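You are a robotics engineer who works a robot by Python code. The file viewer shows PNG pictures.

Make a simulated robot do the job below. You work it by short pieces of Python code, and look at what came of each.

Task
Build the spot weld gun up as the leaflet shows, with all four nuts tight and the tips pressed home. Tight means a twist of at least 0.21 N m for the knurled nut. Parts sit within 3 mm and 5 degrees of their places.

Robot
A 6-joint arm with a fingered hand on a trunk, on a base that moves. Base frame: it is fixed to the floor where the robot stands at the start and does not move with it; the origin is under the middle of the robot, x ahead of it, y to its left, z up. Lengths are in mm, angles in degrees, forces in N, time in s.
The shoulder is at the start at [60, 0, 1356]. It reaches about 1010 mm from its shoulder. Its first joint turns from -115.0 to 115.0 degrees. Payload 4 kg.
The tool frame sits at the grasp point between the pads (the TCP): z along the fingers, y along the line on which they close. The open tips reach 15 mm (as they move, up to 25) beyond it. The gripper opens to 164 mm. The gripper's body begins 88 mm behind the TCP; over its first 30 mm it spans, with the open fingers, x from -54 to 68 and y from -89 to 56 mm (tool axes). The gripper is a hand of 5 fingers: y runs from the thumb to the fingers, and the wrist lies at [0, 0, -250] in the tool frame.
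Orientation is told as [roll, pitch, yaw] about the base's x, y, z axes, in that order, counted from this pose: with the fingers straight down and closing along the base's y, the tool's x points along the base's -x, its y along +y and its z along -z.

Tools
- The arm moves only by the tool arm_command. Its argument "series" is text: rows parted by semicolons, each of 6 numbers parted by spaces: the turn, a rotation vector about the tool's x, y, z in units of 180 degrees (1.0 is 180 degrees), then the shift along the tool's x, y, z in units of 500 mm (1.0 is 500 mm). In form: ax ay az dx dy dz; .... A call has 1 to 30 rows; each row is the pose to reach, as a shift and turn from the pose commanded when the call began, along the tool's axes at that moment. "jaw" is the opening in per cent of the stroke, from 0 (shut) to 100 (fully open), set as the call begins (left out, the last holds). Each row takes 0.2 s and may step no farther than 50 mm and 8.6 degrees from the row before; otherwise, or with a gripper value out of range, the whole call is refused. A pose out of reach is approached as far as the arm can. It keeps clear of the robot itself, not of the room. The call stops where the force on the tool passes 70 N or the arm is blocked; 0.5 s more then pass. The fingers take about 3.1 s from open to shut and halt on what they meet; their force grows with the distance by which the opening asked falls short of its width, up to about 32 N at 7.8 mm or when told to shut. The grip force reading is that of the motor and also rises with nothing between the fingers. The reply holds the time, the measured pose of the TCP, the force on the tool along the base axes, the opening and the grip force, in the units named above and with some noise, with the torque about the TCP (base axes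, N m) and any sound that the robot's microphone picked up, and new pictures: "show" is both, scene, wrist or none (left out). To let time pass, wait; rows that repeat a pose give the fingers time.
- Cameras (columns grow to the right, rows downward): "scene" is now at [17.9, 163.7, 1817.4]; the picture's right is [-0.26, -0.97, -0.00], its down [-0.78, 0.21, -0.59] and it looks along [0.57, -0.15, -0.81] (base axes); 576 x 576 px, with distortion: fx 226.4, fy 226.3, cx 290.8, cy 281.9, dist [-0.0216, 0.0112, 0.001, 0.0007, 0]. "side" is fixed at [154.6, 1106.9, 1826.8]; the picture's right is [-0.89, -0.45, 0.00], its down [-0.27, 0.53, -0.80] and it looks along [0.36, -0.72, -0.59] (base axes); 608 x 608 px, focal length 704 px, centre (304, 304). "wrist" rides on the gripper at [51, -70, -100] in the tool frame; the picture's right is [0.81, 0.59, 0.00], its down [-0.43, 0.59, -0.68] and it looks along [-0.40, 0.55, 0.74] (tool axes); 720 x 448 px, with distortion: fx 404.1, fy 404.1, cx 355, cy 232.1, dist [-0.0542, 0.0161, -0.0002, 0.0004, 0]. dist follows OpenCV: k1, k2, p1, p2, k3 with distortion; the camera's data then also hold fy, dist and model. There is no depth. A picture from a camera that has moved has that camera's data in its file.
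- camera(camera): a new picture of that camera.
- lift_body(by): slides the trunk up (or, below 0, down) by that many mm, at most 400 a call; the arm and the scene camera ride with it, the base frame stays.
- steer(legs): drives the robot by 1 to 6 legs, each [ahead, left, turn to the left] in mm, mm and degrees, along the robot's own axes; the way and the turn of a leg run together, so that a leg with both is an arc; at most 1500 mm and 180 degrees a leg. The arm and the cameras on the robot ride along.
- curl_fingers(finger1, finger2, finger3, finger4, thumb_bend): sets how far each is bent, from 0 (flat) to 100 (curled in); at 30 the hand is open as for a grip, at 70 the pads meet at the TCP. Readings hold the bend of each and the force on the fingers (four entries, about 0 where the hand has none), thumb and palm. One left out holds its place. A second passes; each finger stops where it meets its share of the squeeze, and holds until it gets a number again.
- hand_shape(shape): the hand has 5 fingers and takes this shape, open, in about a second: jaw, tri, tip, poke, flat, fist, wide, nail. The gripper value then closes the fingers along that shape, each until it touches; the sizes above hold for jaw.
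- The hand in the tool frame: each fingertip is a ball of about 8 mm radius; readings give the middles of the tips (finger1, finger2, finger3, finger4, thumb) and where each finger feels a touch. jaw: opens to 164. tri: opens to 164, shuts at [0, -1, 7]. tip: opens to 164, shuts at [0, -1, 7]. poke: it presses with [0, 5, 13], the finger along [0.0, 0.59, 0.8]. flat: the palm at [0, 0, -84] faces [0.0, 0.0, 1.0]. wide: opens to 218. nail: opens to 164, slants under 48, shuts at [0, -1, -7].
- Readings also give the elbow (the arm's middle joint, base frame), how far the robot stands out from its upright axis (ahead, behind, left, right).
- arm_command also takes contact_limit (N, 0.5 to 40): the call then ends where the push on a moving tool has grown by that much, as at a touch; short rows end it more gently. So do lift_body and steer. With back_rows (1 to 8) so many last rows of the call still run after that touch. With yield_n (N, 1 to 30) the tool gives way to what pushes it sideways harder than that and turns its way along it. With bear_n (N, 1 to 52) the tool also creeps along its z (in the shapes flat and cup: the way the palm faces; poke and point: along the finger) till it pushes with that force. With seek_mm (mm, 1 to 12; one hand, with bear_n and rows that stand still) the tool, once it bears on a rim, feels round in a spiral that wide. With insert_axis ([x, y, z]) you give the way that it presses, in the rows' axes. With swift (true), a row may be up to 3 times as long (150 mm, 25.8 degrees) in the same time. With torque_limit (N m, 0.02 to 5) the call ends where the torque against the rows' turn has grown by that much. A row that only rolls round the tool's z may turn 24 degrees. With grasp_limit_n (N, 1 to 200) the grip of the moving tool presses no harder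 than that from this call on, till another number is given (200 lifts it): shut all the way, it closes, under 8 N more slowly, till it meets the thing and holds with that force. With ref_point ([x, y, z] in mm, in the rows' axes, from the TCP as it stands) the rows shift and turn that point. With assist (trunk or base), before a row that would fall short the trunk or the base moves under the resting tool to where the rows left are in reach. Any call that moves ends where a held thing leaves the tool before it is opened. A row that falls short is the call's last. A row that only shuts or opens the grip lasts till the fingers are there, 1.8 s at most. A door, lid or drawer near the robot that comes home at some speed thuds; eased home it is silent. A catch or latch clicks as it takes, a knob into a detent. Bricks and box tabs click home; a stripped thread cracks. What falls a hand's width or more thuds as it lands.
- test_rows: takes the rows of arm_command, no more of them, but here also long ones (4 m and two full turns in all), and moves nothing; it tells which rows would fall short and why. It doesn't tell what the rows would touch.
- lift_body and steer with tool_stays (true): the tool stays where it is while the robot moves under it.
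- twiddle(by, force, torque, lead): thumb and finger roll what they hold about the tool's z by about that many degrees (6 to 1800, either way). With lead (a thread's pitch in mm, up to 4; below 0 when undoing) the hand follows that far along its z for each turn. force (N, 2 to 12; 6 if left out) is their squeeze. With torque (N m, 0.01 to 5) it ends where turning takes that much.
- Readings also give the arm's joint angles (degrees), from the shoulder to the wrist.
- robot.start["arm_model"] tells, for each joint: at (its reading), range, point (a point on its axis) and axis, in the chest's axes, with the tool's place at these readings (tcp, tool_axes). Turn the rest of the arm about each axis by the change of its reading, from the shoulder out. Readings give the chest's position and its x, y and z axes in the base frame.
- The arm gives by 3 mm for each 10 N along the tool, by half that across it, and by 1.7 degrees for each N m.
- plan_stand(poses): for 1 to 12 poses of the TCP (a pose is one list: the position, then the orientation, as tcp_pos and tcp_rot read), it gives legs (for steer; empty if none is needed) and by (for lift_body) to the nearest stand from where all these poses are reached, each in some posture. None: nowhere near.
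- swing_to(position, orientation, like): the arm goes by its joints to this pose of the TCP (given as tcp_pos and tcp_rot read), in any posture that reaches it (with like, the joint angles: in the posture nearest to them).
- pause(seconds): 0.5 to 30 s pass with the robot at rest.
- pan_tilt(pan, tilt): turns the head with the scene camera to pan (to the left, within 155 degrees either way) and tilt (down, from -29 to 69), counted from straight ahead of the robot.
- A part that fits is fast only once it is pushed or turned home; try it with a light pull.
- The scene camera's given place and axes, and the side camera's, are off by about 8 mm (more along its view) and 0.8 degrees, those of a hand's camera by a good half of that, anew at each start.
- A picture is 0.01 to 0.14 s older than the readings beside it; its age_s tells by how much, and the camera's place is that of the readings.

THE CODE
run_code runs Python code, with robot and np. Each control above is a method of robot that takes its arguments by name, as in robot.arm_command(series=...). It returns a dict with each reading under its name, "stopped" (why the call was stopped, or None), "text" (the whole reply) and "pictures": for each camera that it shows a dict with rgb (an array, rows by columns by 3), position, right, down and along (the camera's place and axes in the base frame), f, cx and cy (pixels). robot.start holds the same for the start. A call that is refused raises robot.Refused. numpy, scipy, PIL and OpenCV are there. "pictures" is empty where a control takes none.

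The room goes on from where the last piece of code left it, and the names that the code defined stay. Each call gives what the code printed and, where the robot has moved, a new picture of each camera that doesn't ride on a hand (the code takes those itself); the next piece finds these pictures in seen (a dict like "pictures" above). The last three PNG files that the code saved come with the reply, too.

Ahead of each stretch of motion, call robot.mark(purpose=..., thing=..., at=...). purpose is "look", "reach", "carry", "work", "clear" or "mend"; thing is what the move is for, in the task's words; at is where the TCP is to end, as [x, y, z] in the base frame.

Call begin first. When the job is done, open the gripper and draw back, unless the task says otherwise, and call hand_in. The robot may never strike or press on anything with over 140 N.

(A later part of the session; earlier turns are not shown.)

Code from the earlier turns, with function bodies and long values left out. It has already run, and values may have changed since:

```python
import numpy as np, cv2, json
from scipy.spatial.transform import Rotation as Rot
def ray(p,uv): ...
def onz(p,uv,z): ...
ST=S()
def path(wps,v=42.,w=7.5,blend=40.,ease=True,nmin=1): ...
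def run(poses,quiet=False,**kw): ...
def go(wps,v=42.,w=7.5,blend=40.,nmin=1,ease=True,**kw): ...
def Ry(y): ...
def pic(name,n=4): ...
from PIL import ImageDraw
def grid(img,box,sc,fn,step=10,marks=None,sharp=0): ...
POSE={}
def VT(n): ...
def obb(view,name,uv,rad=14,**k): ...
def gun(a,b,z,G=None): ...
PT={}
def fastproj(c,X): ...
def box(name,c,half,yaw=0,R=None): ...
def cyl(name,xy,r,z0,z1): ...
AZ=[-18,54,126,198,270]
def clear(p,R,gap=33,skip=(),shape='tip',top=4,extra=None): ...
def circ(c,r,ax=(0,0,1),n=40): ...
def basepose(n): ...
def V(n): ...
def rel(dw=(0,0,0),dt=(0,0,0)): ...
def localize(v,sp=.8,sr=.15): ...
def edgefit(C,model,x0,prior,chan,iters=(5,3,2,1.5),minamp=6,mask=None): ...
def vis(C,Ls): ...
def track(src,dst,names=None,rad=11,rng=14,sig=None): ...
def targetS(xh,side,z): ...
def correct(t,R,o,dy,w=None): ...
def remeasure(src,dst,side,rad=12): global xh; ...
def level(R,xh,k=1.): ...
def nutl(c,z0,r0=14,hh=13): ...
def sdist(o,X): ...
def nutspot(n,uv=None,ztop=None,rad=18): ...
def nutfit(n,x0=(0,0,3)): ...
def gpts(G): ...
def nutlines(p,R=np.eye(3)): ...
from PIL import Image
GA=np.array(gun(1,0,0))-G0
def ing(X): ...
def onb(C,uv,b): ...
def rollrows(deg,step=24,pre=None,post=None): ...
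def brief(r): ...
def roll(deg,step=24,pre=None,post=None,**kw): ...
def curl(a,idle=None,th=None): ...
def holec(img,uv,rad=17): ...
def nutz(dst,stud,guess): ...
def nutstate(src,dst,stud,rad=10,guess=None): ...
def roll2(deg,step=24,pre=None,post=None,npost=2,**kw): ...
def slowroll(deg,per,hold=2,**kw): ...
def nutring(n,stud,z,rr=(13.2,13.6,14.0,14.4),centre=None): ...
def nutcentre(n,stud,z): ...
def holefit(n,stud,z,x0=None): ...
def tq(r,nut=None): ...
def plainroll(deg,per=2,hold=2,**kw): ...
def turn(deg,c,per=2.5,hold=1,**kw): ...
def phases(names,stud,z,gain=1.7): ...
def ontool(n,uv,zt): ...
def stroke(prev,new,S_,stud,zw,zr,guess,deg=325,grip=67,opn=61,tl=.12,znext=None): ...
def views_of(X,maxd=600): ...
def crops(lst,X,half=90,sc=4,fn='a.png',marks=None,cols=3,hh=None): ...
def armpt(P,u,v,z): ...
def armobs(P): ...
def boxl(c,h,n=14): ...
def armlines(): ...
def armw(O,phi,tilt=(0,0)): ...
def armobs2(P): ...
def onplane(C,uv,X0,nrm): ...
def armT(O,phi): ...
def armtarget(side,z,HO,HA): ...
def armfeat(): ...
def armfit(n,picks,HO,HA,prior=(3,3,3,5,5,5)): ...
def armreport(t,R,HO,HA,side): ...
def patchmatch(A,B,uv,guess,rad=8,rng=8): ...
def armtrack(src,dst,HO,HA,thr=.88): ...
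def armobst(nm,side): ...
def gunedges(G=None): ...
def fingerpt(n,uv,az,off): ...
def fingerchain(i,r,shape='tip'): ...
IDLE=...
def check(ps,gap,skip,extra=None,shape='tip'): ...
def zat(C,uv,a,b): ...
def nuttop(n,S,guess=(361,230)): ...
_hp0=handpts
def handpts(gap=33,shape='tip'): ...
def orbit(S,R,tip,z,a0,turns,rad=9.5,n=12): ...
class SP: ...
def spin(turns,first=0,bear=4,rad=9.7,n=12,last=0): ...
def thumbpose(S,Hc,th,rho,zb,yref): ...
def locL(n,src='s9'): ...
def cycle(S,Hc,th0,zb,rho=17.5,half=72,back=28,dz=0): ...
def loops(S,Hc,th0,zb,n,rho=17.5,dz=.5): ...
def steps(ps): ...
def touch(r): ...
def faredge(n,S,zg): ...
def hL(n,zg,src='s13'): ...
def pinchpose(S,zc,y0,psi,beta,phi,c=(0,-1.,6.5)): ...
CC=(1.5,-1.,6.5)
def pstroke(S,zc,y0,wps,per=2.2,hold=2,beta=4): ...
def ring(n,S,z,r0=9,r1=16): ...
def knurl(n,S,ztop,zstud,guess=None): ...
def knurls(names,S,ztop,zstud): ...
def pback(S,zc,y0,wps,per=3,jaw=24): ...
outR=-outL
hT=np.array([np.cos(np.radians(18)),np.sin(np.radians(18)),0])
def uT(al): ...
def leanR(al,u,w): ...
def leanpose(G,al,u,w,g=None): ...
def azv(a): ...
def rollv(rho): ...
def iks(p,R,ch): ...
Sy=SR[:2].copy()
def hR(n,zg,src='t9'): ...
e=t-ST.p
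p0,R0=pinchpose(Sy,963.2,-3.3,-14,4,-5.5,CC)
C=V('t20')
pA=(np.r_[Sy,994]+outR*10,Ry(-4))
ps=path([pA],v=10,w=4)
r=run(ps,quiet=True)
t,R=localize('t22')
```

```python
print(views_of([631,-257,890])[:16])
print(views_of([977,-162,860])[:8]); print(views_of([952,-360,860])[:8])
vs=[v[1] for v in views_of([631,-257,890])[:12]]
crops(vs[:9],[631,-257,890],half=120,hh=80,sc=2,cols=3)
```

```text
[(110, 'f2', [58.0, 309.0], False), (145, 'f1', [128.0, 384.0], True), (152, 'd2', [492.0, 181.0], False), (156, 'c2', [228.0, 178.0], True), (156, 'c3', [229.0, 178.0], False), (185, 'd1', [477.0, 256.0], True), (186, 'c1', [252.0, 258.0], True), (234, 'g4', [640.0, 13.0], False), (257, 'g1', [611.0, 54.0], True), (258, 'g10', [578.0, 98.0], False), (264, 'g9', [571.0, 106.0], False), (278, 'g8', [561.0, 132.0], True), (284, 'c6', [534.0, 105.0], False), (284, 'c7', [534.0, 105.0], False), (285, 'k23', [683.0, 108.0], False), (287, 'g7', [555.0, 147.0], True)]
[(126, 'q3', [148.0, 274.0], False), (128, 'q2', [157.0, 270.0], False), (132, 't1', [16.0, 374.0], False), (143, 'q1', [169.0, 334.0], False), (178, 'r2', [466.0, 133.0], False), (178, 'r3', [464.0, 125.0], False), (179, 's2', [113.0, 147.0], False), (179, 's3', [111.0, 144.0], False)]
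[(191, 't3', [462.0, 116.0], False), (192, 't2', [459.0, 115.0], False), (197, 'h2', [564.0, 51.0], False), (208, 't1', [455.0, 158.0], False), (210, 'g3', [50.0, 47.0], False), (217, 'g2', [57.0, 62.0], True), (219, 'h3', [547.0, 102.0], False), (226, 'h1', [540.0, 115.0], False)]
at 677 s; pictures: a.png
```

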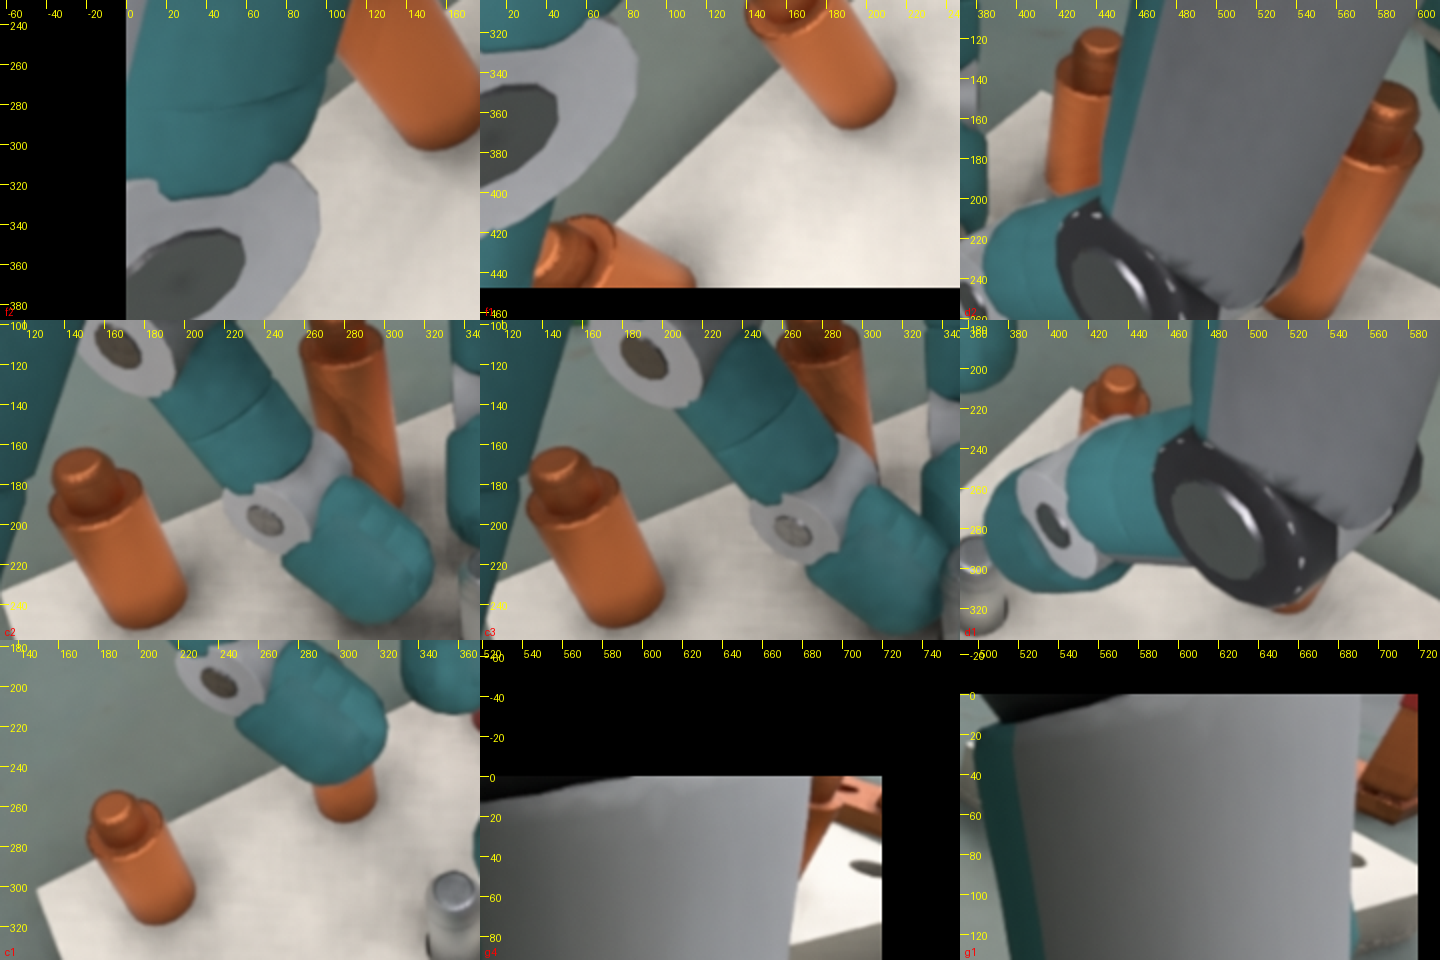

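```python
def revol(C,O,u,prof,circles=True):
    "outline of a turned part: O a point on the axis, u its direction, prof [(s,r),...]"
    O=np.array(O,float);u=np.array(u,float);u/=np.linalg.norm(u);L=[]
    for (s0,r0),(s1,r1) in zip(prof[:-1],prof[1:]):
        if abs(s1-s0)<1e-6: continue
        v=C['position']-(O+u*s0); al=v@u; w=v-al*u; d=np.linalg.norm(w); w/=d; n=np.cross(u,w); k=(r1-r0)/(s1-s0); c=np.clip((r0+k*al)/d,-1,1); sn=np.sqrt(1-c*c)
        for sg in(1,-1):
            e=c*w+sg*sn*n; L.append(np.linspace(O+u*s0+r0*e,O+u*s1+r1*e,10))
    if circles: L+=[circ(O+u*s,r_,u) for s,r_ in prof]
    return L
def over(lst,X,fnL,half=60,sc=5,cols=3,fn='a.png',hh=None,raw=False):
    hh=hh or half; ims=[]
    for n in lst:
        C=V(n); u=fastproj(C,np.array([X],float))[0]; b=(int(u[0])-half,int(u[1])-hh,int(u[0])+half,int(u[1])+hh)
        im=grid(C['rgb'],b,sc,None,step=20,marks=None if raw else vis(C,fnL(C))); ImageDraw.Draw(im).text((5,im.height-14),n,fill=(255,0,0)); ims.append(im)
    w,h_=ims[0].size; rows=-(-len(ims)//cols); W=Image.new('RGB',(w*min(cols,len(ims)),h_*rows))
    for i,im in enumerate(ims): W.paste(im,(w*(i%cols),h_*(i//cols)))
    W.save(fn)
over(['c1','c2','d2'],[632,-232.2,890],lambda C:revol(C,[632,-232.2,871.5],[0,0,1],[(0,8),(26,8),(26,4.7),(35.5,4.5)]),half=48,hh=65,sc=5)
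over(['c2','d2','f1'],[629.3,-282.7,897],lambda C:revol(C,[629.3,-282.7,871.5],[0,0,1],[(0,8),(39,8),(39,4.7),(48.5,4.5)]),half=48,hh=75,sc=5,fn='b.png')
```

```text
at 677 s; pictures: a.png, b.png
```

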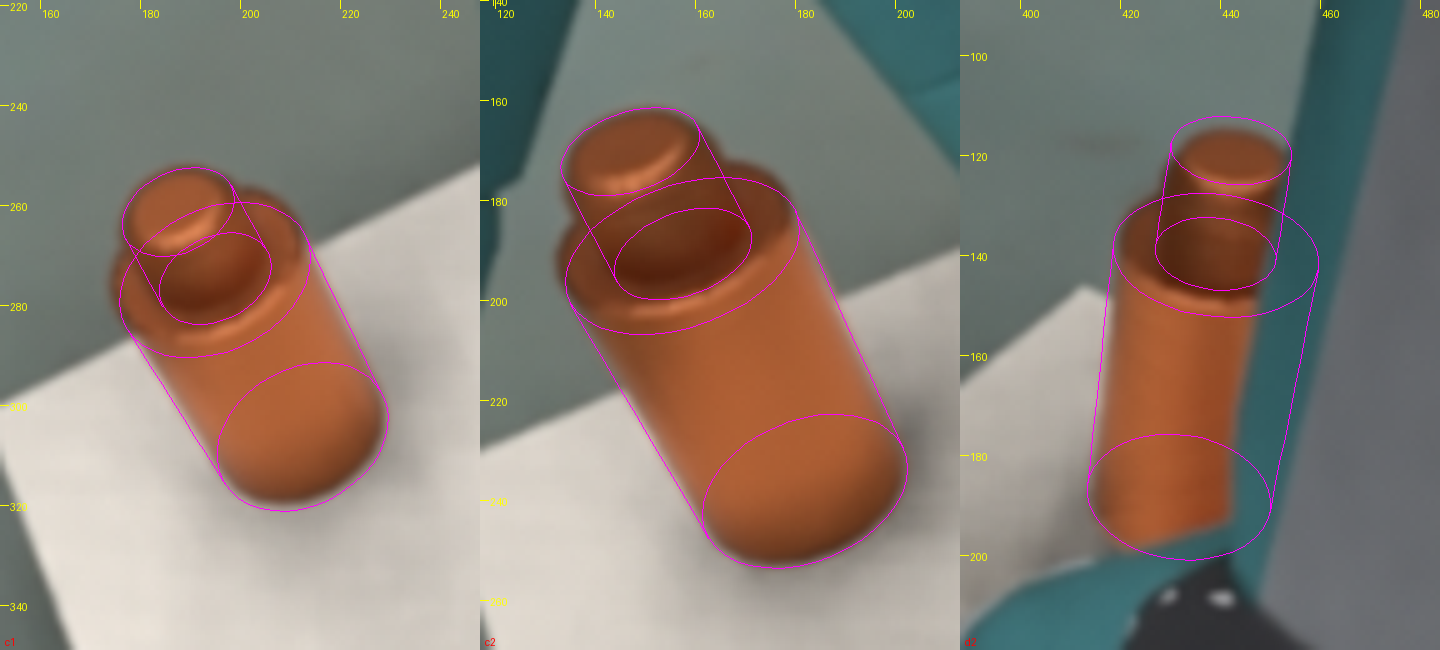

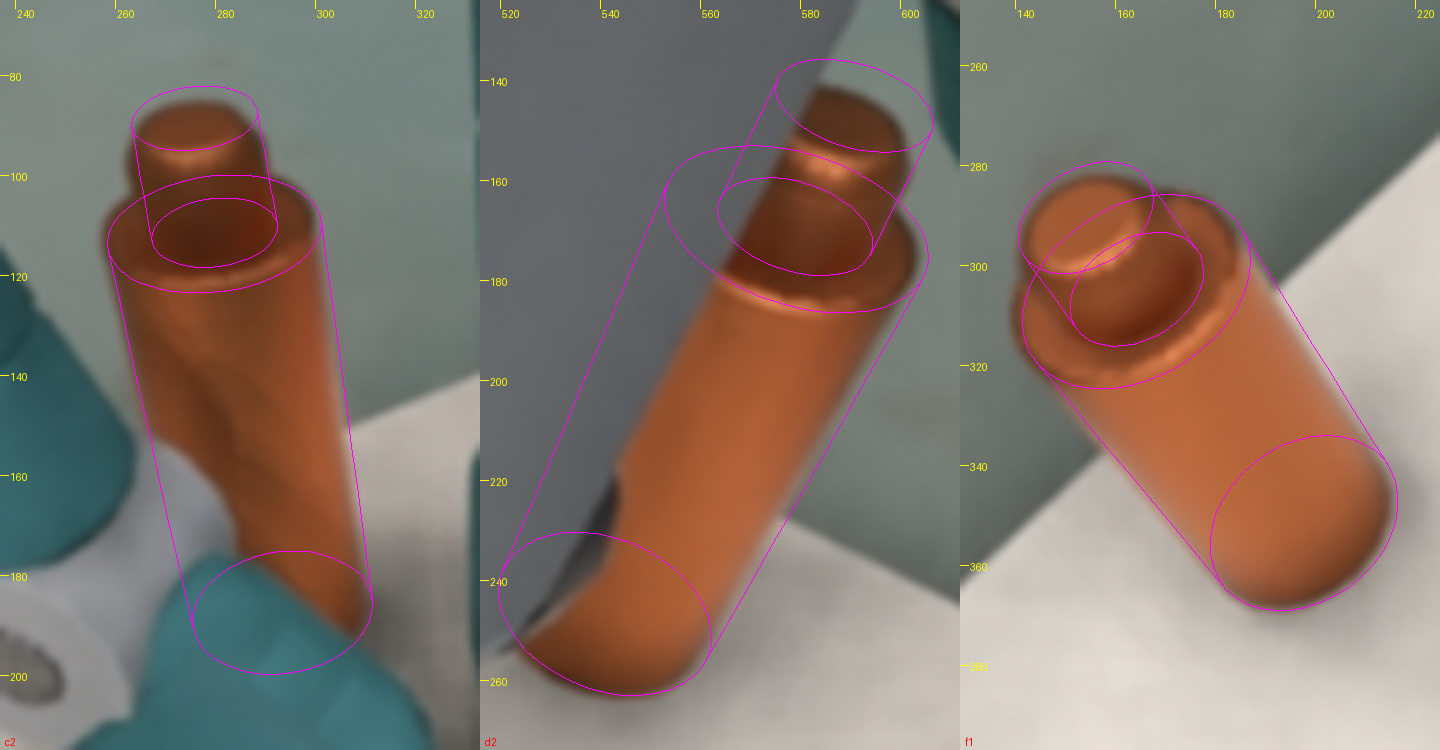

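```python
PR1=[(0,8),(13,8),(22,3.2)]; PR2=[(0,8),(21,8),(22,7)]
over(['q2','r1','r2','s2','t4'],[977,-162,861],lambda C:revol(C,[977,-162,850.6],[0,0,1],PR1),half=45,hh=45,sc=5)
over(['t1','t2','t4'],[952,-360,861],lambda C:revol(C,[952,-360,850.6],[0,0,1],PR2),half=45,hh=45,sc=5,fn='b.png')
```

```text
at 677 s; pictures: a.png, b.png
```

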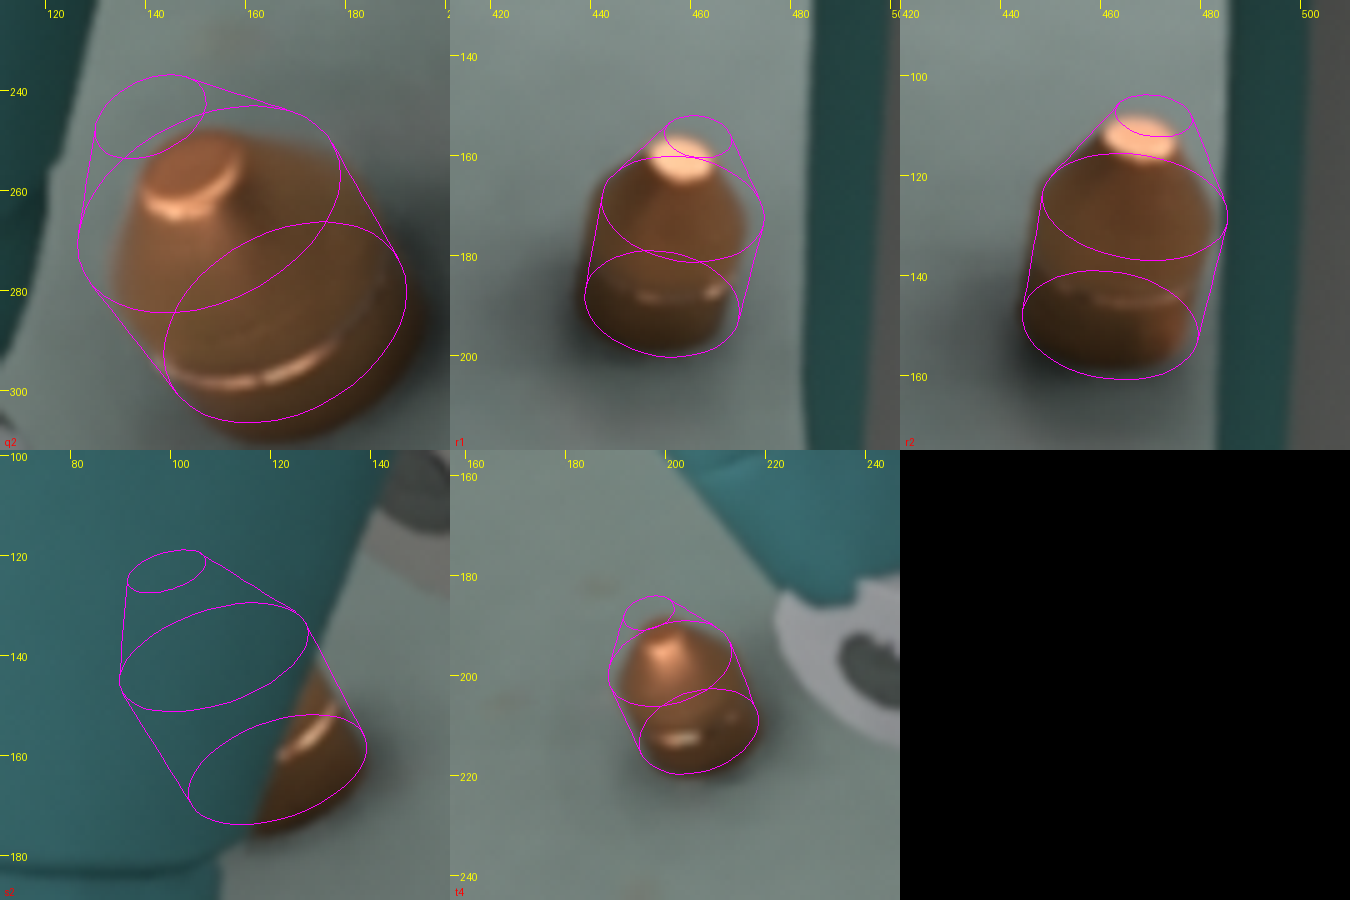

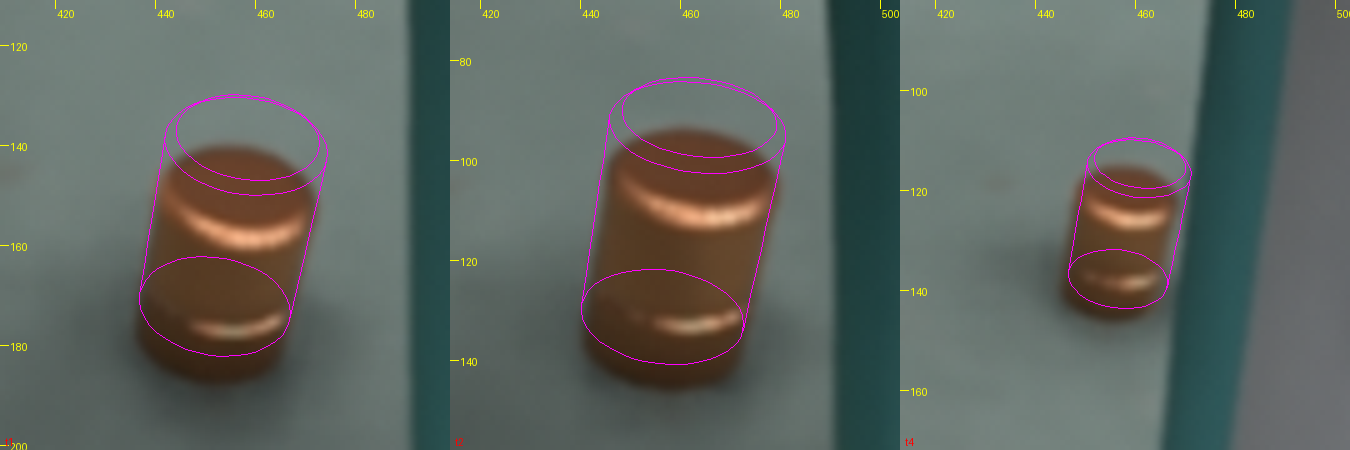

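```python
def tri(obs):
    A=np.zeros((3,3));b=np.zeros(3)
    for n,uv in obs:
        o,d=ray(V(n),uv); d=d/np.linalg.norm(d); M=np.eye(3)-np.outer(d,d); A+=M;b+=M@o
    X=np.linalg.solve(A,b); print(X,[(n,(fastproj(V(n),X)[0]-uv).round(1).tolist()) for n,uv in obs]); return X
T1=tri([('q2',(149.2,256)),('r1',(458.2,160.7)),('r2',(467.8,112.5))])
print([onz(V(n),uv,T1[2]) for n,uv in[('t1',(456,148.3)),('t2',(462.5,102)),('t4',(457.5,120.5))]])
T2=np.mean([onz(V(n),uv,T1[2]) for n,uv in[('t1',(456,148.3)),('t2',(462.5,102))]],0)
h=T1[2]-850.6
PR1=[(0,8),(h-8.5,8),(h,3.1)]; PR2=[(0,8),(h-1,8),(h,7)]
over(['q2','r1','r2'],T1-[0,0,10],lambda C:revol(C,np.r_[T1[:2],850.6],[0,0,1],PR1),half=45,hh=45,sc=5)
over(['t1','t2','t4'],T2-[0,0,10],lambda C:revol(C,np.r_[T2[:2],850.6],[0,0,1],PR2),half=45,hh=45,sc=5,fn='b.png')
```

```text
[ 976.14 -163.48  868.98] [('q2', [-0.8, -0.1]), ('r1', [0.3, -0.6]), ('r2', [-0.8, 0.9])]
[array([ 950.35, -356.95,  868.98]), array([ 949.98, -357.49,  868.98]), array([ 951.04, -356.38,  868.98])]
at 677 s; pictures: a.png, b.png
```

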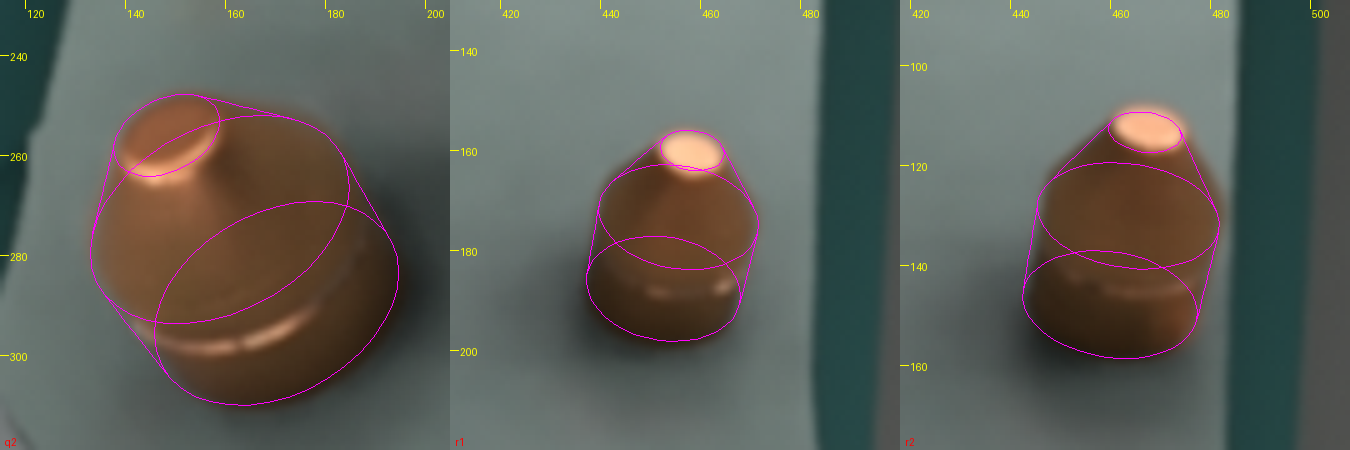

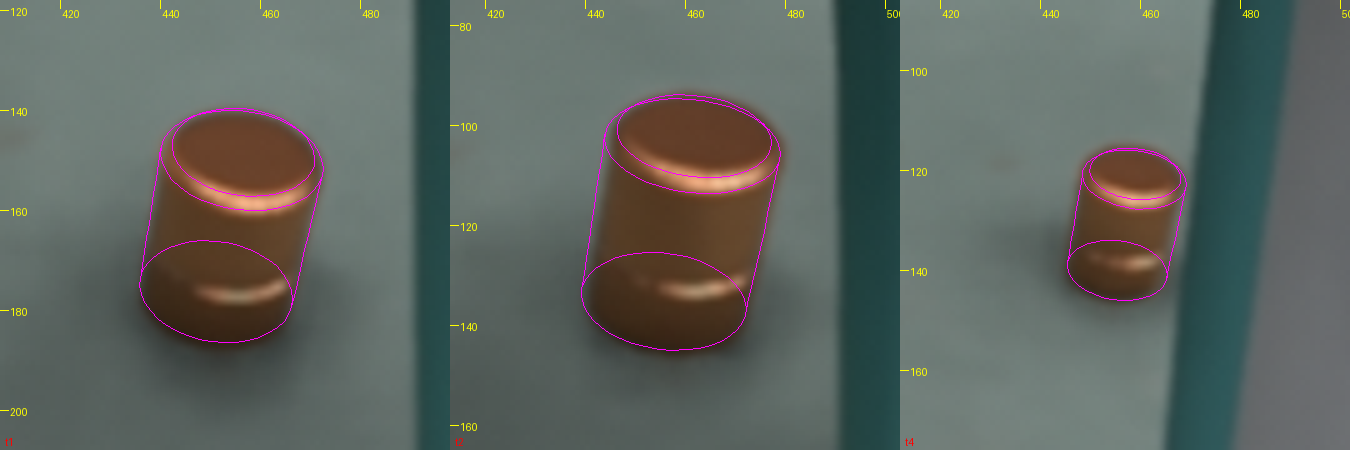

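```python
T1=np.array([976.1,-163.5,850.6]); T2=np.array([950.2,-357.2,850.6])
cyl('tip1',T1[:2],8,850.6,869); cyl('tip2',T2[:2],8,850.6,869)
SHS=np.array([632,-232.2,871.5]); SHL=np.array([629.2,-282.6,871.5])
cyl('shS',SHS[:2],8,871,899.5); cyl('shS2',SHS[:2],5,871,907); cyl('shL',SHL[:2],8,871,911.5); cyl('shL2',SHL[:2],5,871,919.5)
ST.p=POSE['t22'][0].copy()
robot.mark(purpose='reach',thing='long shank',at=[629,-283,890])
r=robot.curl_fingers(finger1=10,finger2=10,finger3=52,finger4=100,thumb_bend=52); ST.r=r; brief(r)
ps=path([(rel(dw=outR*70+[0,0,8]),Ry(-8)),([622,-262,990],Ry(-85))],v=14,w=4.5,blend=40)
c,ok=check(ps,70,('studR','bushR'),shape='thumb'); c2,ok=check(ps,70,('studR','bushR')); assert min(c,c2)>5 and ok
r=run(ps,quiet=True); brief(r); print(r['fingertips'])
pic('u1'); Image.fromarray(V('u1')['rgb']).save('a.png')
```

```text
t 678.6 | stop None | pos [605.2, -101.6, 994.4] rot [0.2, 0.0, -4.3] j6 -86.3 | F [0.2, 0.23, 0.03] T [-0.02, -0.03, 0.01] | gap 102.7 bend [0.0, 32.0, 52.0, 42.0, 52.0] ff [0.0, 0.0, 0.1, 0.0, 0.0, 0.0] | 
23 rows [(18.8, 'aRhead', 'f2', 0), (21.1, 'nutoR', 'f2', 12), (31.1, 'aRpost', 'f2', 1), (35.1, 'fitRg2', 'f2', 0), (48.4, 'aRfoot', 'f2', 12)] | ik True min [  1.   9.   0. 125.   0.  36. -91.] max [ 23.  16.   0. 134.   0.  38. -28.]
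23 rows [(13.0, 'aRhead', 'f2', 0), (13.8, 'nutoR', 'f2', 1), (18.2, 'aRpost', 'f2', 0), (33.2, 'dowR', 'f2', 0), (40.2, 'aRfoot', 'f2', 1)] | ik True min [  1.   9.   0. 125.   0.  36. -91.] max [ 23.  16.   0. 134.   0.  38. -28.]
t 683.5 | stop None | pos [621.1, -263.2, 989.4] rot [0.0, 0.3, -85.2] j6 -28.1 | F [-0.3, 0.7, 0.0] T [-0.02, -0.01, -0.02] | gap 94.4 bend [10.0, 10.0, 52.0, 100.0, 52.0] ff [0.0, 0.0, 0.0, 0.0, 0.1, 0.0] | 
[[107.9, -34.4, -8.3], [66.3, 92.7, -8.2], [-26.3, 35.3, 7.5], [19.5, 5.3, -46.7], [0.6, -44.9, 6.8]]
at 684 s; pictures: scene, side, a.png
```

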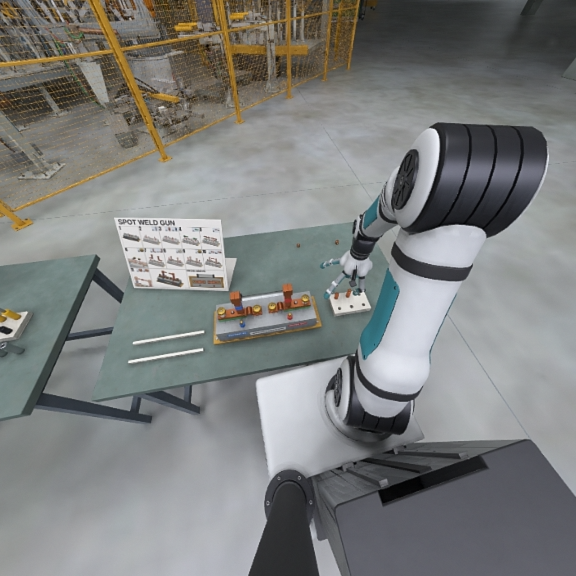

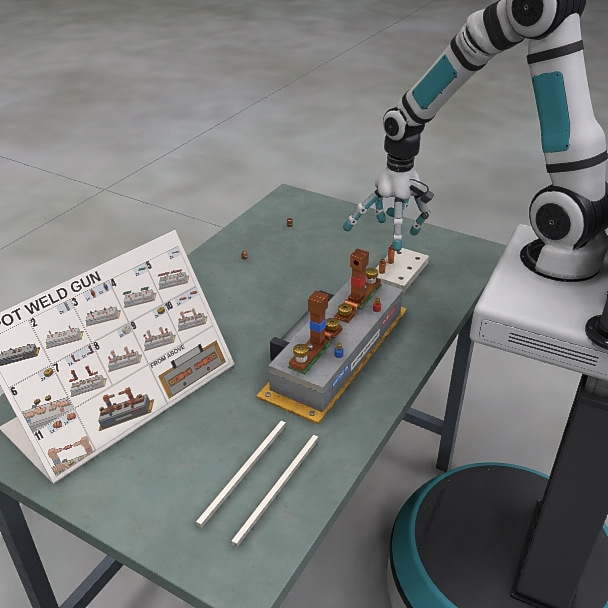

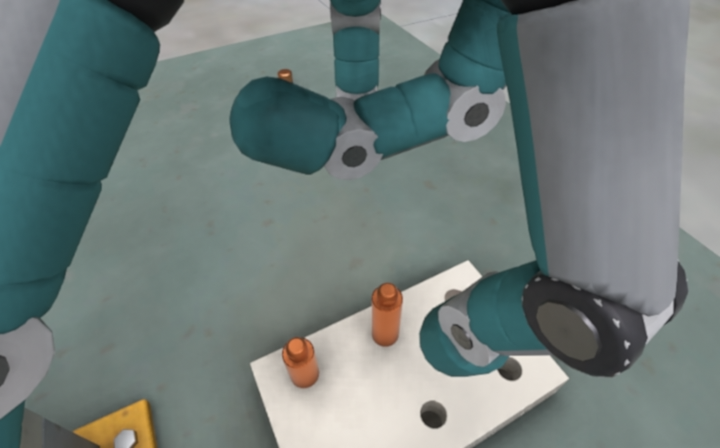

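```python
CT=VT('u1'); nrm=azv(-72)
for uv in[(476,115),(354,156)]:
    X=onplane(CT,uv,nrm*9.3,nrm); print(X@hT,X[2])
nr=np.array([1.,0,0])
for uv in[(567,331),(461,336)]:
    X=onplane(CT,uv,nr*(12 if uv[0]>500 else 9.3),nr); print('thumb',X)
C=V('u1')
over(['u1'],[630,-257,890],lambda C:revol(C,SHS,[0,0,1],[(0,8),(28,8),(28,5),(36,4.5)])+revol(C,SHL,[0,0,1],[(0,8),(40,8),(40,5),(48,4.5)]),half=90,hh=70,sc=6)
```

```text
-30.826911455928986 -39.79614230080619
2.6661068354877404 -34.74113098866937
thumb [ 12.   -69.86 -46.55]
thumb [  9.3  -53.68 -15.48]
at 684 s; pictures: a.png
```

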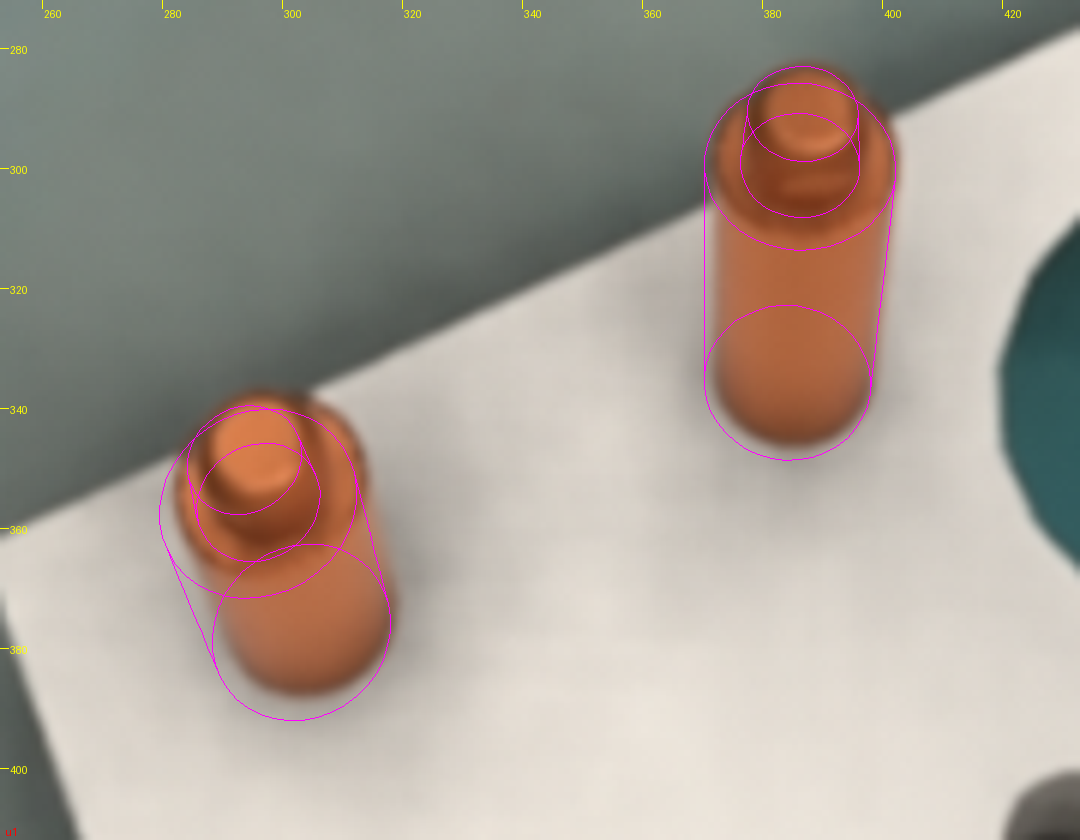

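```python
_hp1=handpts
TUCK=[(45,-100),(31,-40),(-2.7,-34.7),(-20.2,-46.7)]
def handpts(gap=33,shape='tip'):
    if shape!='two': return _hp1(gap,shape)
    H,nm=_hp0(gap,'tip'); keep=[i for i,n in enumerate(nm) if n not in('f1','f2','f4')]; P=list(H[keep]); names=[nm[i] for i in keep]
    for i,js in((0,IDLE[8]),(1,IDLE[8]),(3,TUCK)):
        e=np.array([np.cos(np.radians(AZ[i])),np.sin(np.radians(AZ[i]))]); rs=[13,10.5,10,9.3]
        for (a,b,ra,rb) in zip(js[:-1],js[1:],rs[:-1],rs[1:]):
            for t_ in np.linspace(0,1,8):
                q=np.array(a)*(1-t_)+np.array(b)*t_; P.append([*(e*q[0]),q[1],ra*(1-t_)+rb*t_]); names.append('f%d'%(i+1))
    return np.array(P,float),names
AL=54; UP=np.array([0,0,1.]); ch=np.array(ST.r['chest position'])
box('holder',[605,-282,861],[48,74,10.5],-3.3)
for a in(225,240,255,270):
    p,R=leanpose(SHL+[0,0,18],AL,UP,azv(a)); b=iks(p,R,ch); print('long',a,round(b[0]),b[1].round(),clear(p,R,38,('shL','shL2'),'two',top=3))
for a in(30,60,90,225,255):
    p,R=leanpose(SHS+[0,0,14],AL,UP,azv(a)); b=iks(p,R,ch); print('short',a,round(b[0]),b[1].round(),clear(p,R,38,('shL','shL2','shS','shS2'),'two',top=3))
for rho in(-35,-20,0,20):
    for nm,G,u in[('R',gun(-71.2+38,0,110),GA),('R',gun(-71.2+18,0,110),GA),('L',gun(71.2-34,0,110),-GA)]:
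        p,R=leanpose(G,AL,u,rollv(rho)); b=iks(p,R,ch); print(nm,rho,round(b[0]),b[1].round(),clear(p,R,12,(),'two',top=3))
```

```text
long 225 24 [ 53.  45.   0. 122.  73.  57. -92.] [(5.9, 'holder', 'f3'), (23.5, 'shS', 'th'), (26.5, 'shS2', 'th')]
long 240 18 [ 51.  48.   0. 112.  58.  63. -88.] [(5.9, 'holder', 'f3'), (26.9, 'table', 'f3'), (30.2, 'shS', 'th')]
long 255 11 [ 48.  52.   0. 103.  46.  70. -86.] [(5.9, 'holder', 'f3'), (26.9, 'table', 'f3'), (36.7, 'shS', 'th')]
long 270 4 [ 44.  56.   0.  94.  36.  77. -86.] [(6.0, 'holder', 'f3'), (26.9, 'table', 'f3'), (39.9, 'shS', 'f3')]
short 30 -2 [   3.   58.    0.   89.  -26.   83. -125.] [(1.9, 'holder', 'f3'), (22.4, 'gun', 'f3'), (22.9, 'table', 'f3')]
short 60 11 [  -5.   52.    0.  104.  -45.   70. -129.] [(-5.2, 'gun', 'palm'), (1.9, 'holder', 'f3'), (19.2, 'plateR', 'f3')]
short 90 24 [ -11.   45.    0.  122.  -71.   57. -122.] [(-43.4, 'aRhead', 'body'), (-27.1, 'aRpost', 'body'), (-24.4, 'nutoR', 'body')]
short 225 19 [ 48.  44.   0. 128.  81.  55. -97.] [(1.9, 'holder', 'f3'), (22.9, 'table', 'f3'), (39.5, 'nutoR', 'f1')]
short 255 15 [ 44.  50.   0. 110.  51.  66. -88.] [(1.9, 'holder', 'f3'), (22.9, 'table', 'f3'), (60.9, 'nutoR', 'f1')]
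R -35 17 [-47.  19.   0. 130. -57.  61.  87.] [(10.8, 'bumpL', 'f1'), (16.4, 'nutiL', 'f1'), (18.4, 'aLpost', 'f1')]
R -35 14 [-45.  17.   0. 133. -59.  60.  87.] [(8.2, 'nutiL', 'f1'), (8.8, 'aRhead', 'f3'), (14.1, 'aRpost', 'th')]
L -35 -6 [-11.   4.   0. 153. 122.  32.  49.] [(11.4, 'bumpR', 'f2'), (14.0, 'nutiR', 'f2'), (18.8, 'strapR', 'f2')]
R -20 19 [-42.  19.   0. 124. -44.  62.  64.] [(18.9, 'aLhead', 'f2'), (20.2, 'fitBg2', 'f1'), (27.7, 'fitBg', 'f1')]
R -20 20 [-40.  18.   0. 127. -45.  60.  64.] [(8.8, 'aRhead', 'f3'), (15.2, 'aRpost', 'th'), (29.1, 'nutiL', 'f1')]
L -20 2 [ -9.   5.   0. 145.  85.  31.  91.] [(20.3, 'aRhead', 'f1'), (23.8, 'fitRg2', 'f2'), (24.8, 'aLhead', 'f3')]
R 0 12 [-36.  24.   0. 114. -29.  69.  39.] [(20.2, 'aLhead', 'f1'), (28.8, 'aRhead', 'f3'), (35.1, 'aLpost', 'f1')]
R 0 13 [-34.  22.   0. 117. -30.  68.  38.] [(8.8, 'aRhead', 'f3'), (17.1, 'aRpost', 'f3'), (30.2, 'aLhead', 'f1')]
L 0 14 [ -7.  11.   0. 133.  56.  44. 127.] [(21.5, 'aRhead', 'f1'), (24.8, 'aLhead', 'f3'), (31.4, 'aLpost', 'f3')]
R 20 -1 [-32.  32.   0. 103. -19.  82.  19.] [(18.9, 'aLhead', 'f1'), (28.8, 'aRhead', 'f3'), (29.7, 'aLpost', 'f2')]
R 20 0 [-30.  31.   0. 105. -20.  81.  18.] [(8.8, 'aRhead', 'f3'), (14.9, 'aRpost', 'f3'), (29.1, 'nutiL', 'f2')]
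L 20 20 [ -5.  21.   0. 121.  45.  61. 146.] [(20.3, 'aRhead', 'f2'), (24.8, 'aLhead', 'f3'), (30.3, 'aLpost', 'th')]
at 684 s; pictures: none, as the robot has not moved
```

```python
GL=SHL+[0,0,18]; pL,RL=leanpose(GL,AL,UP,azv(235))
ps=path([(pL+[0,0,62],Rot.from_matrix(RL).as_matrix()),(pL+[0,0,36],RL)],v=20,w=6,blend=20)
c,ok=check(ps,42,(),shape='two'); assert c>4 and ok
r=robot.curl_fingers(finger3=60,thumb_bend=60); ST.r=r
r=run(ps,quiet=True); brief(r); print(r['fingertips'],r['joint angles'])
pic('u2'); C=V('u2')
PS=[(0,8),(28,8),(28,5),(36,4.5)]; PL=[(0,8),(40,8),(40,5),(48,4.5)]
grid(C['rgb'],(0,0,720,448),2,'a.png',step=40,marks=vis(C,revol(C,SHS,UP,PS)+revol(C,SHL,UP,PL)))
```

```text
12 rows [(13.1, 'shL', 'f3', 11), (13.5, 'shL2', 'f3', 11), (34.1, 'shS2', 'th', 11), (34.7, 'shS', 'th', 11), (55.5, 'nutoR', 'f1', 0)] | ik True min [ 24.  17.   0. 118.   4.  38. -85.] max [ 52.  42.   0. 125.  61.  63. -32.]
t 687.9 | stop None | pos [627.3, -286.4, 932.8] rot [23.0, 50.2, -96.1] j6 -85.5 | F [0.1, 0.3, 0.2] T [-0.01, -0.02, 0.01] | gap 94.6 bend [10.0, 10.0, 60.0, 100.0, 60.0] ff [0.0, 0.0, 0.1, 0.1, 0.0, 0.0] | 
[[107.9, -34.4, -8.3], [66.3, 92.7, -8.2], [-17.3, 23.4, 7.0], [19.5, 5.3, -46.7], [-0.3, -28.8, 7.0]] [52.3, 41.2, 0.0, 117.9, 61.1, 62.1, -85.5]
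at 688 s; pictures: scene, side, a.png
```

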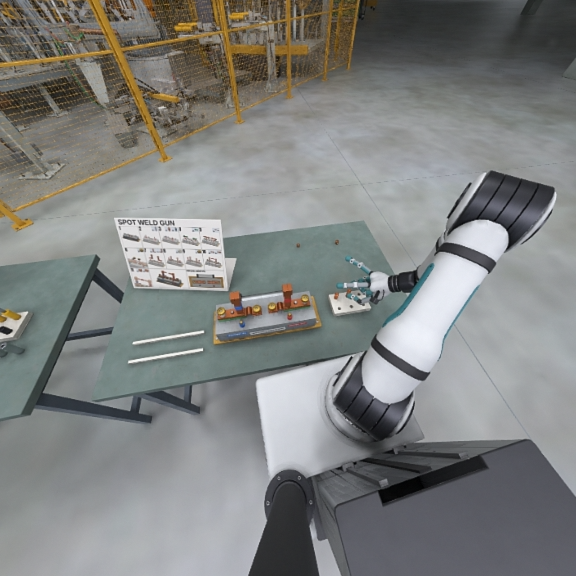

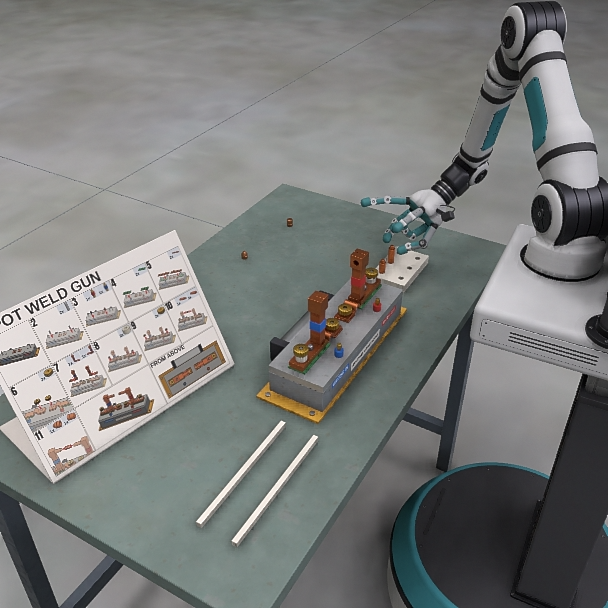

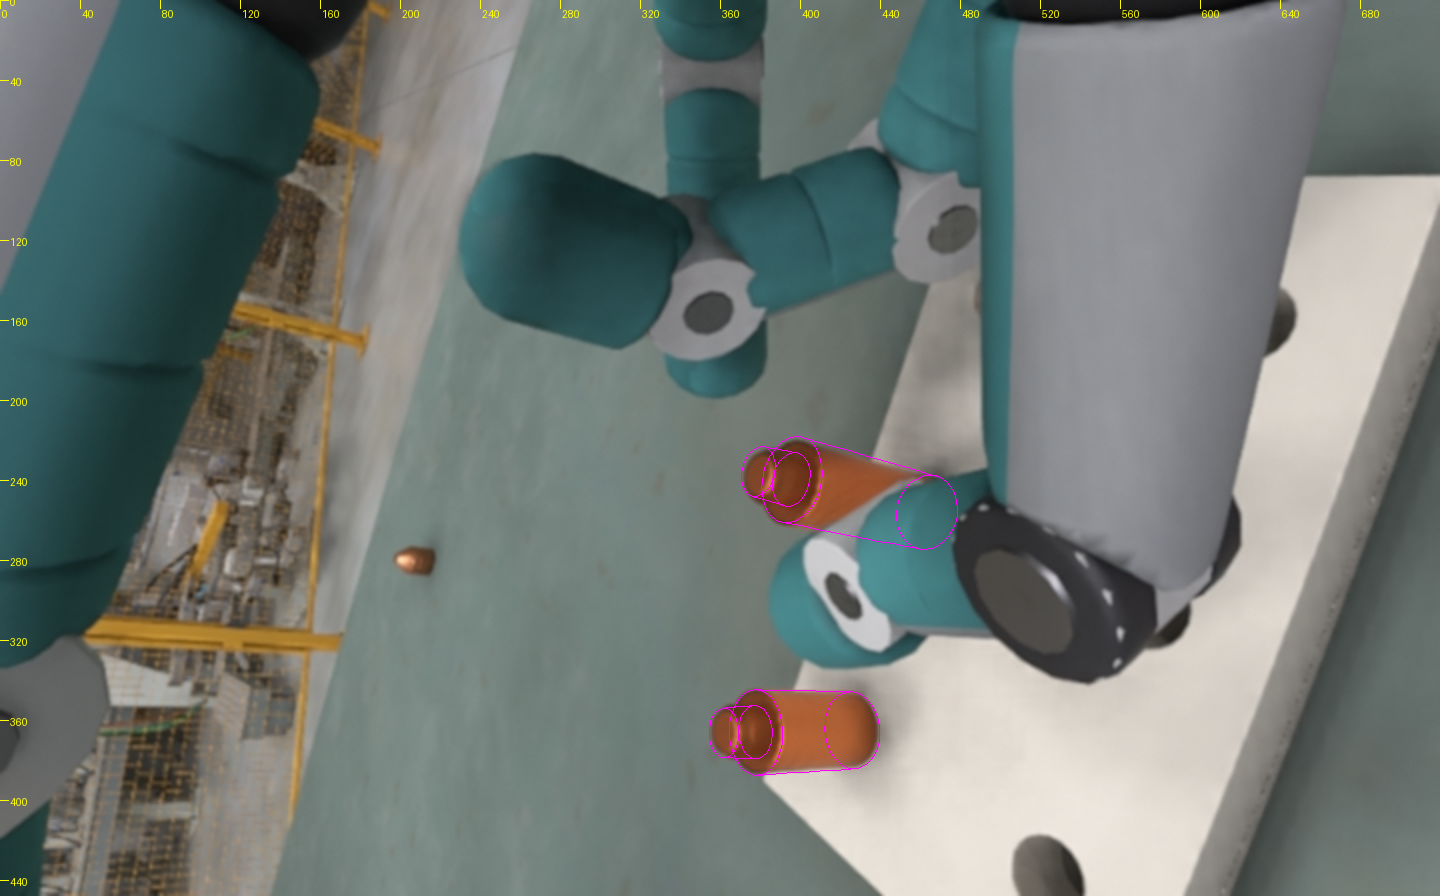

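```python
cop=lambda a:a[...,0]-a[...,1]
def fitpart(n,O,u,prof,free='xy',mask=None,prior=(2,2),cam=None,keep=None):
    C=cam or V(n); u=np.array(u,float); e1=np.cross(u,C['along']); e1/=np.linalg.norm(e1); e2=np.cross(e1,u)
    def pose(x):
        x=np.r_[x,np.zeros(5-len(x))]; uu=u+e1*np.radians(x[3])+e2*np.radians(x[4]); return np.array(O)+e1*x[0]+u*x[1]+e2*x[2],uu/np.linalg.norm(uu)
    def model(x):
        Oo,uu=pose(x); L=revol(C,Oo,uu,prof,circles=False)
        for (s,r_),sg in keep or []:
            c=Oo+uu*s; a=np.radians(np.linspace(-75,75,16)); L.append(c+r_*(sg*np.cos(a)[:,None]*np.cross(e1,uu)*np.sign(np.cross(e1,uu)@C['along'])+np.sin(a)[:,None]*e1))
        return L
    x=edgefit(C,model,np.zeros(len(prior)),prior,cop,mask=mask,minamp=10,iters=(3,2,1.5)); return pose(x)
def tealmask(n):
    a=V(n)['rgb'].astype(int); m=((a[...,1]-a[...,0]>22)&(a[...,2]-a[...,0]>20)).astype(np.uint8); return cv2.dilate(m,np.ones((5,5),np.uint8))>0
Os,_=fitpart('u2',SHS,UP,PS,mask=tealmask('u2'),keep=[((36,4.5),1),((0,8),-1)]); print(Os-SHS)
Ol,_=fitpart('u2',SHL,UP,[(20,8),(40,8),(40,5),(48,4.5)],mask=tealmask('u2'),keep=[((48,4.5),1)]); print(Ol-SHL)
t,R=basepose('u2'); print(t-ST.p,np.degrees(Rot.from_matrix(R@RL.T).as_rotvec()))
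over(['u2'],[630,-257,895],lambda C:revol(C,Os,UP,PS)+revol(C,Ol,UP,PL),half=70,hh=100,sc=5)
```

```text
edges 35 / 72 median|e| 0.25 x [ 0.09 -0.84] sd [0.06 0.09]
[-0.    0.09 -0.84]
edges 35 / 56 median|e| 0.33 x [ 0.72 -0.97] sd [0.06 0.09]
[-0.01  0.72 -0.97]
[-0.67 -1.05 -0.75] [-0.1   0.01 -0.  ]
at 688 s; pictures: a.png
```

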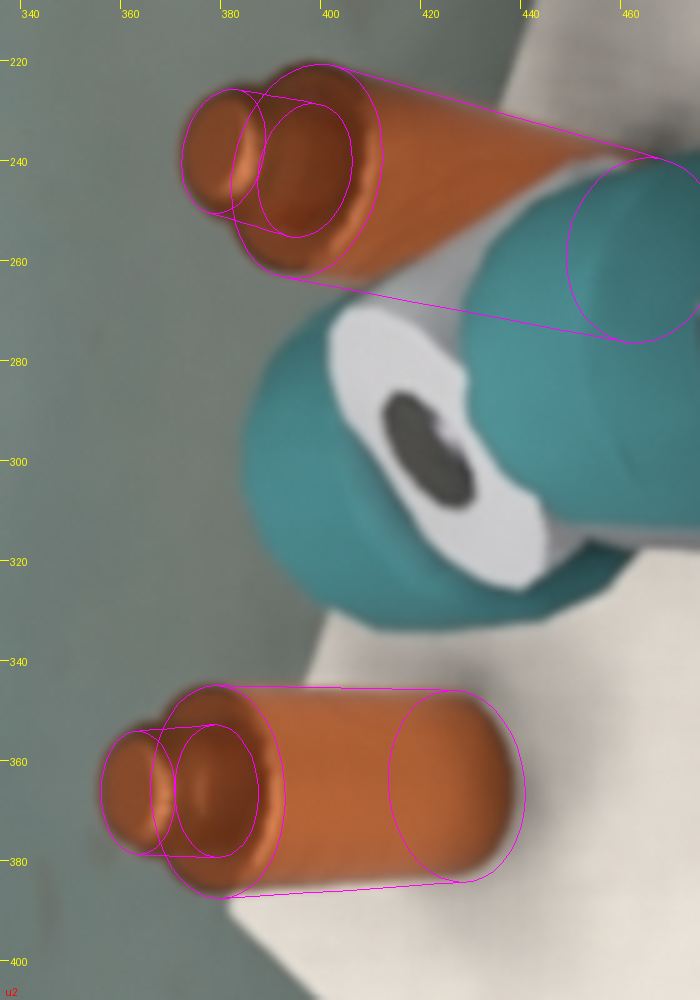

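```python
ST.p=t.copy()
GL=np.array([629.4,-282.0,889.2]); pL,_=leanpose(GL,AL,UP,azv(235))
r=go([(pL+[0,0,18],RL),(pL,RL)],v=8,blend=8,contact_limit=4,quiet=True); brief(r)
pic('u3'); Ol,_=fitpart('u3',Ol,UP,[(20,8),(40,8),(40,5),(48,4.5)],mask=tealmask('u3'),keep=[((48,4.5),1)]); Os,_=fitpart('u3',Os,UP,PS,mask=tealmask('u3'),keep=[((36,4.5),1),((0,8),-1)])
t,R=basepose('u3'); print(Ol-SHL,Os-SHS,'grip point in tool',R.T@(Ol+[0,0,18]-t),t-ST.p)
over(['u3'],GL+[0,15,0],lambda C:revol(C,Os,UP,PS)+revol(C,Ol,UP,PL),half=120,hh=130,sc=4)
```

```text
t 689.8 | stop None | pos [629.5, -283.2, 897.6] rot [23.0, 50.2, -96.1] j6 -88.9 | F [-0.9, 0.1, -1.5] T [0.04, -0.02, -0.01] | gap 94.6 bend [10.0, 10.0, 60.0, 100.0, 60.0] ff [0.0, 0.0, 0.0, 0.0, 0.0, 0.1] | 
edges 36 / 56 median|e| 0.34 x [-0.71  0.88] sd [0.05 0.06]
edges 33 / 72 median|e| 0.28 x [-0.76  0.92] sd [0.05 0.07]
[ 0.    0.01 -0.09] [ 0.01 -0.67  0.08] grip point in tool [-5.55 -2.35  5.68] [1.23 0.56 0.37]
at 690 s; pictures: scene, side, a.png
```

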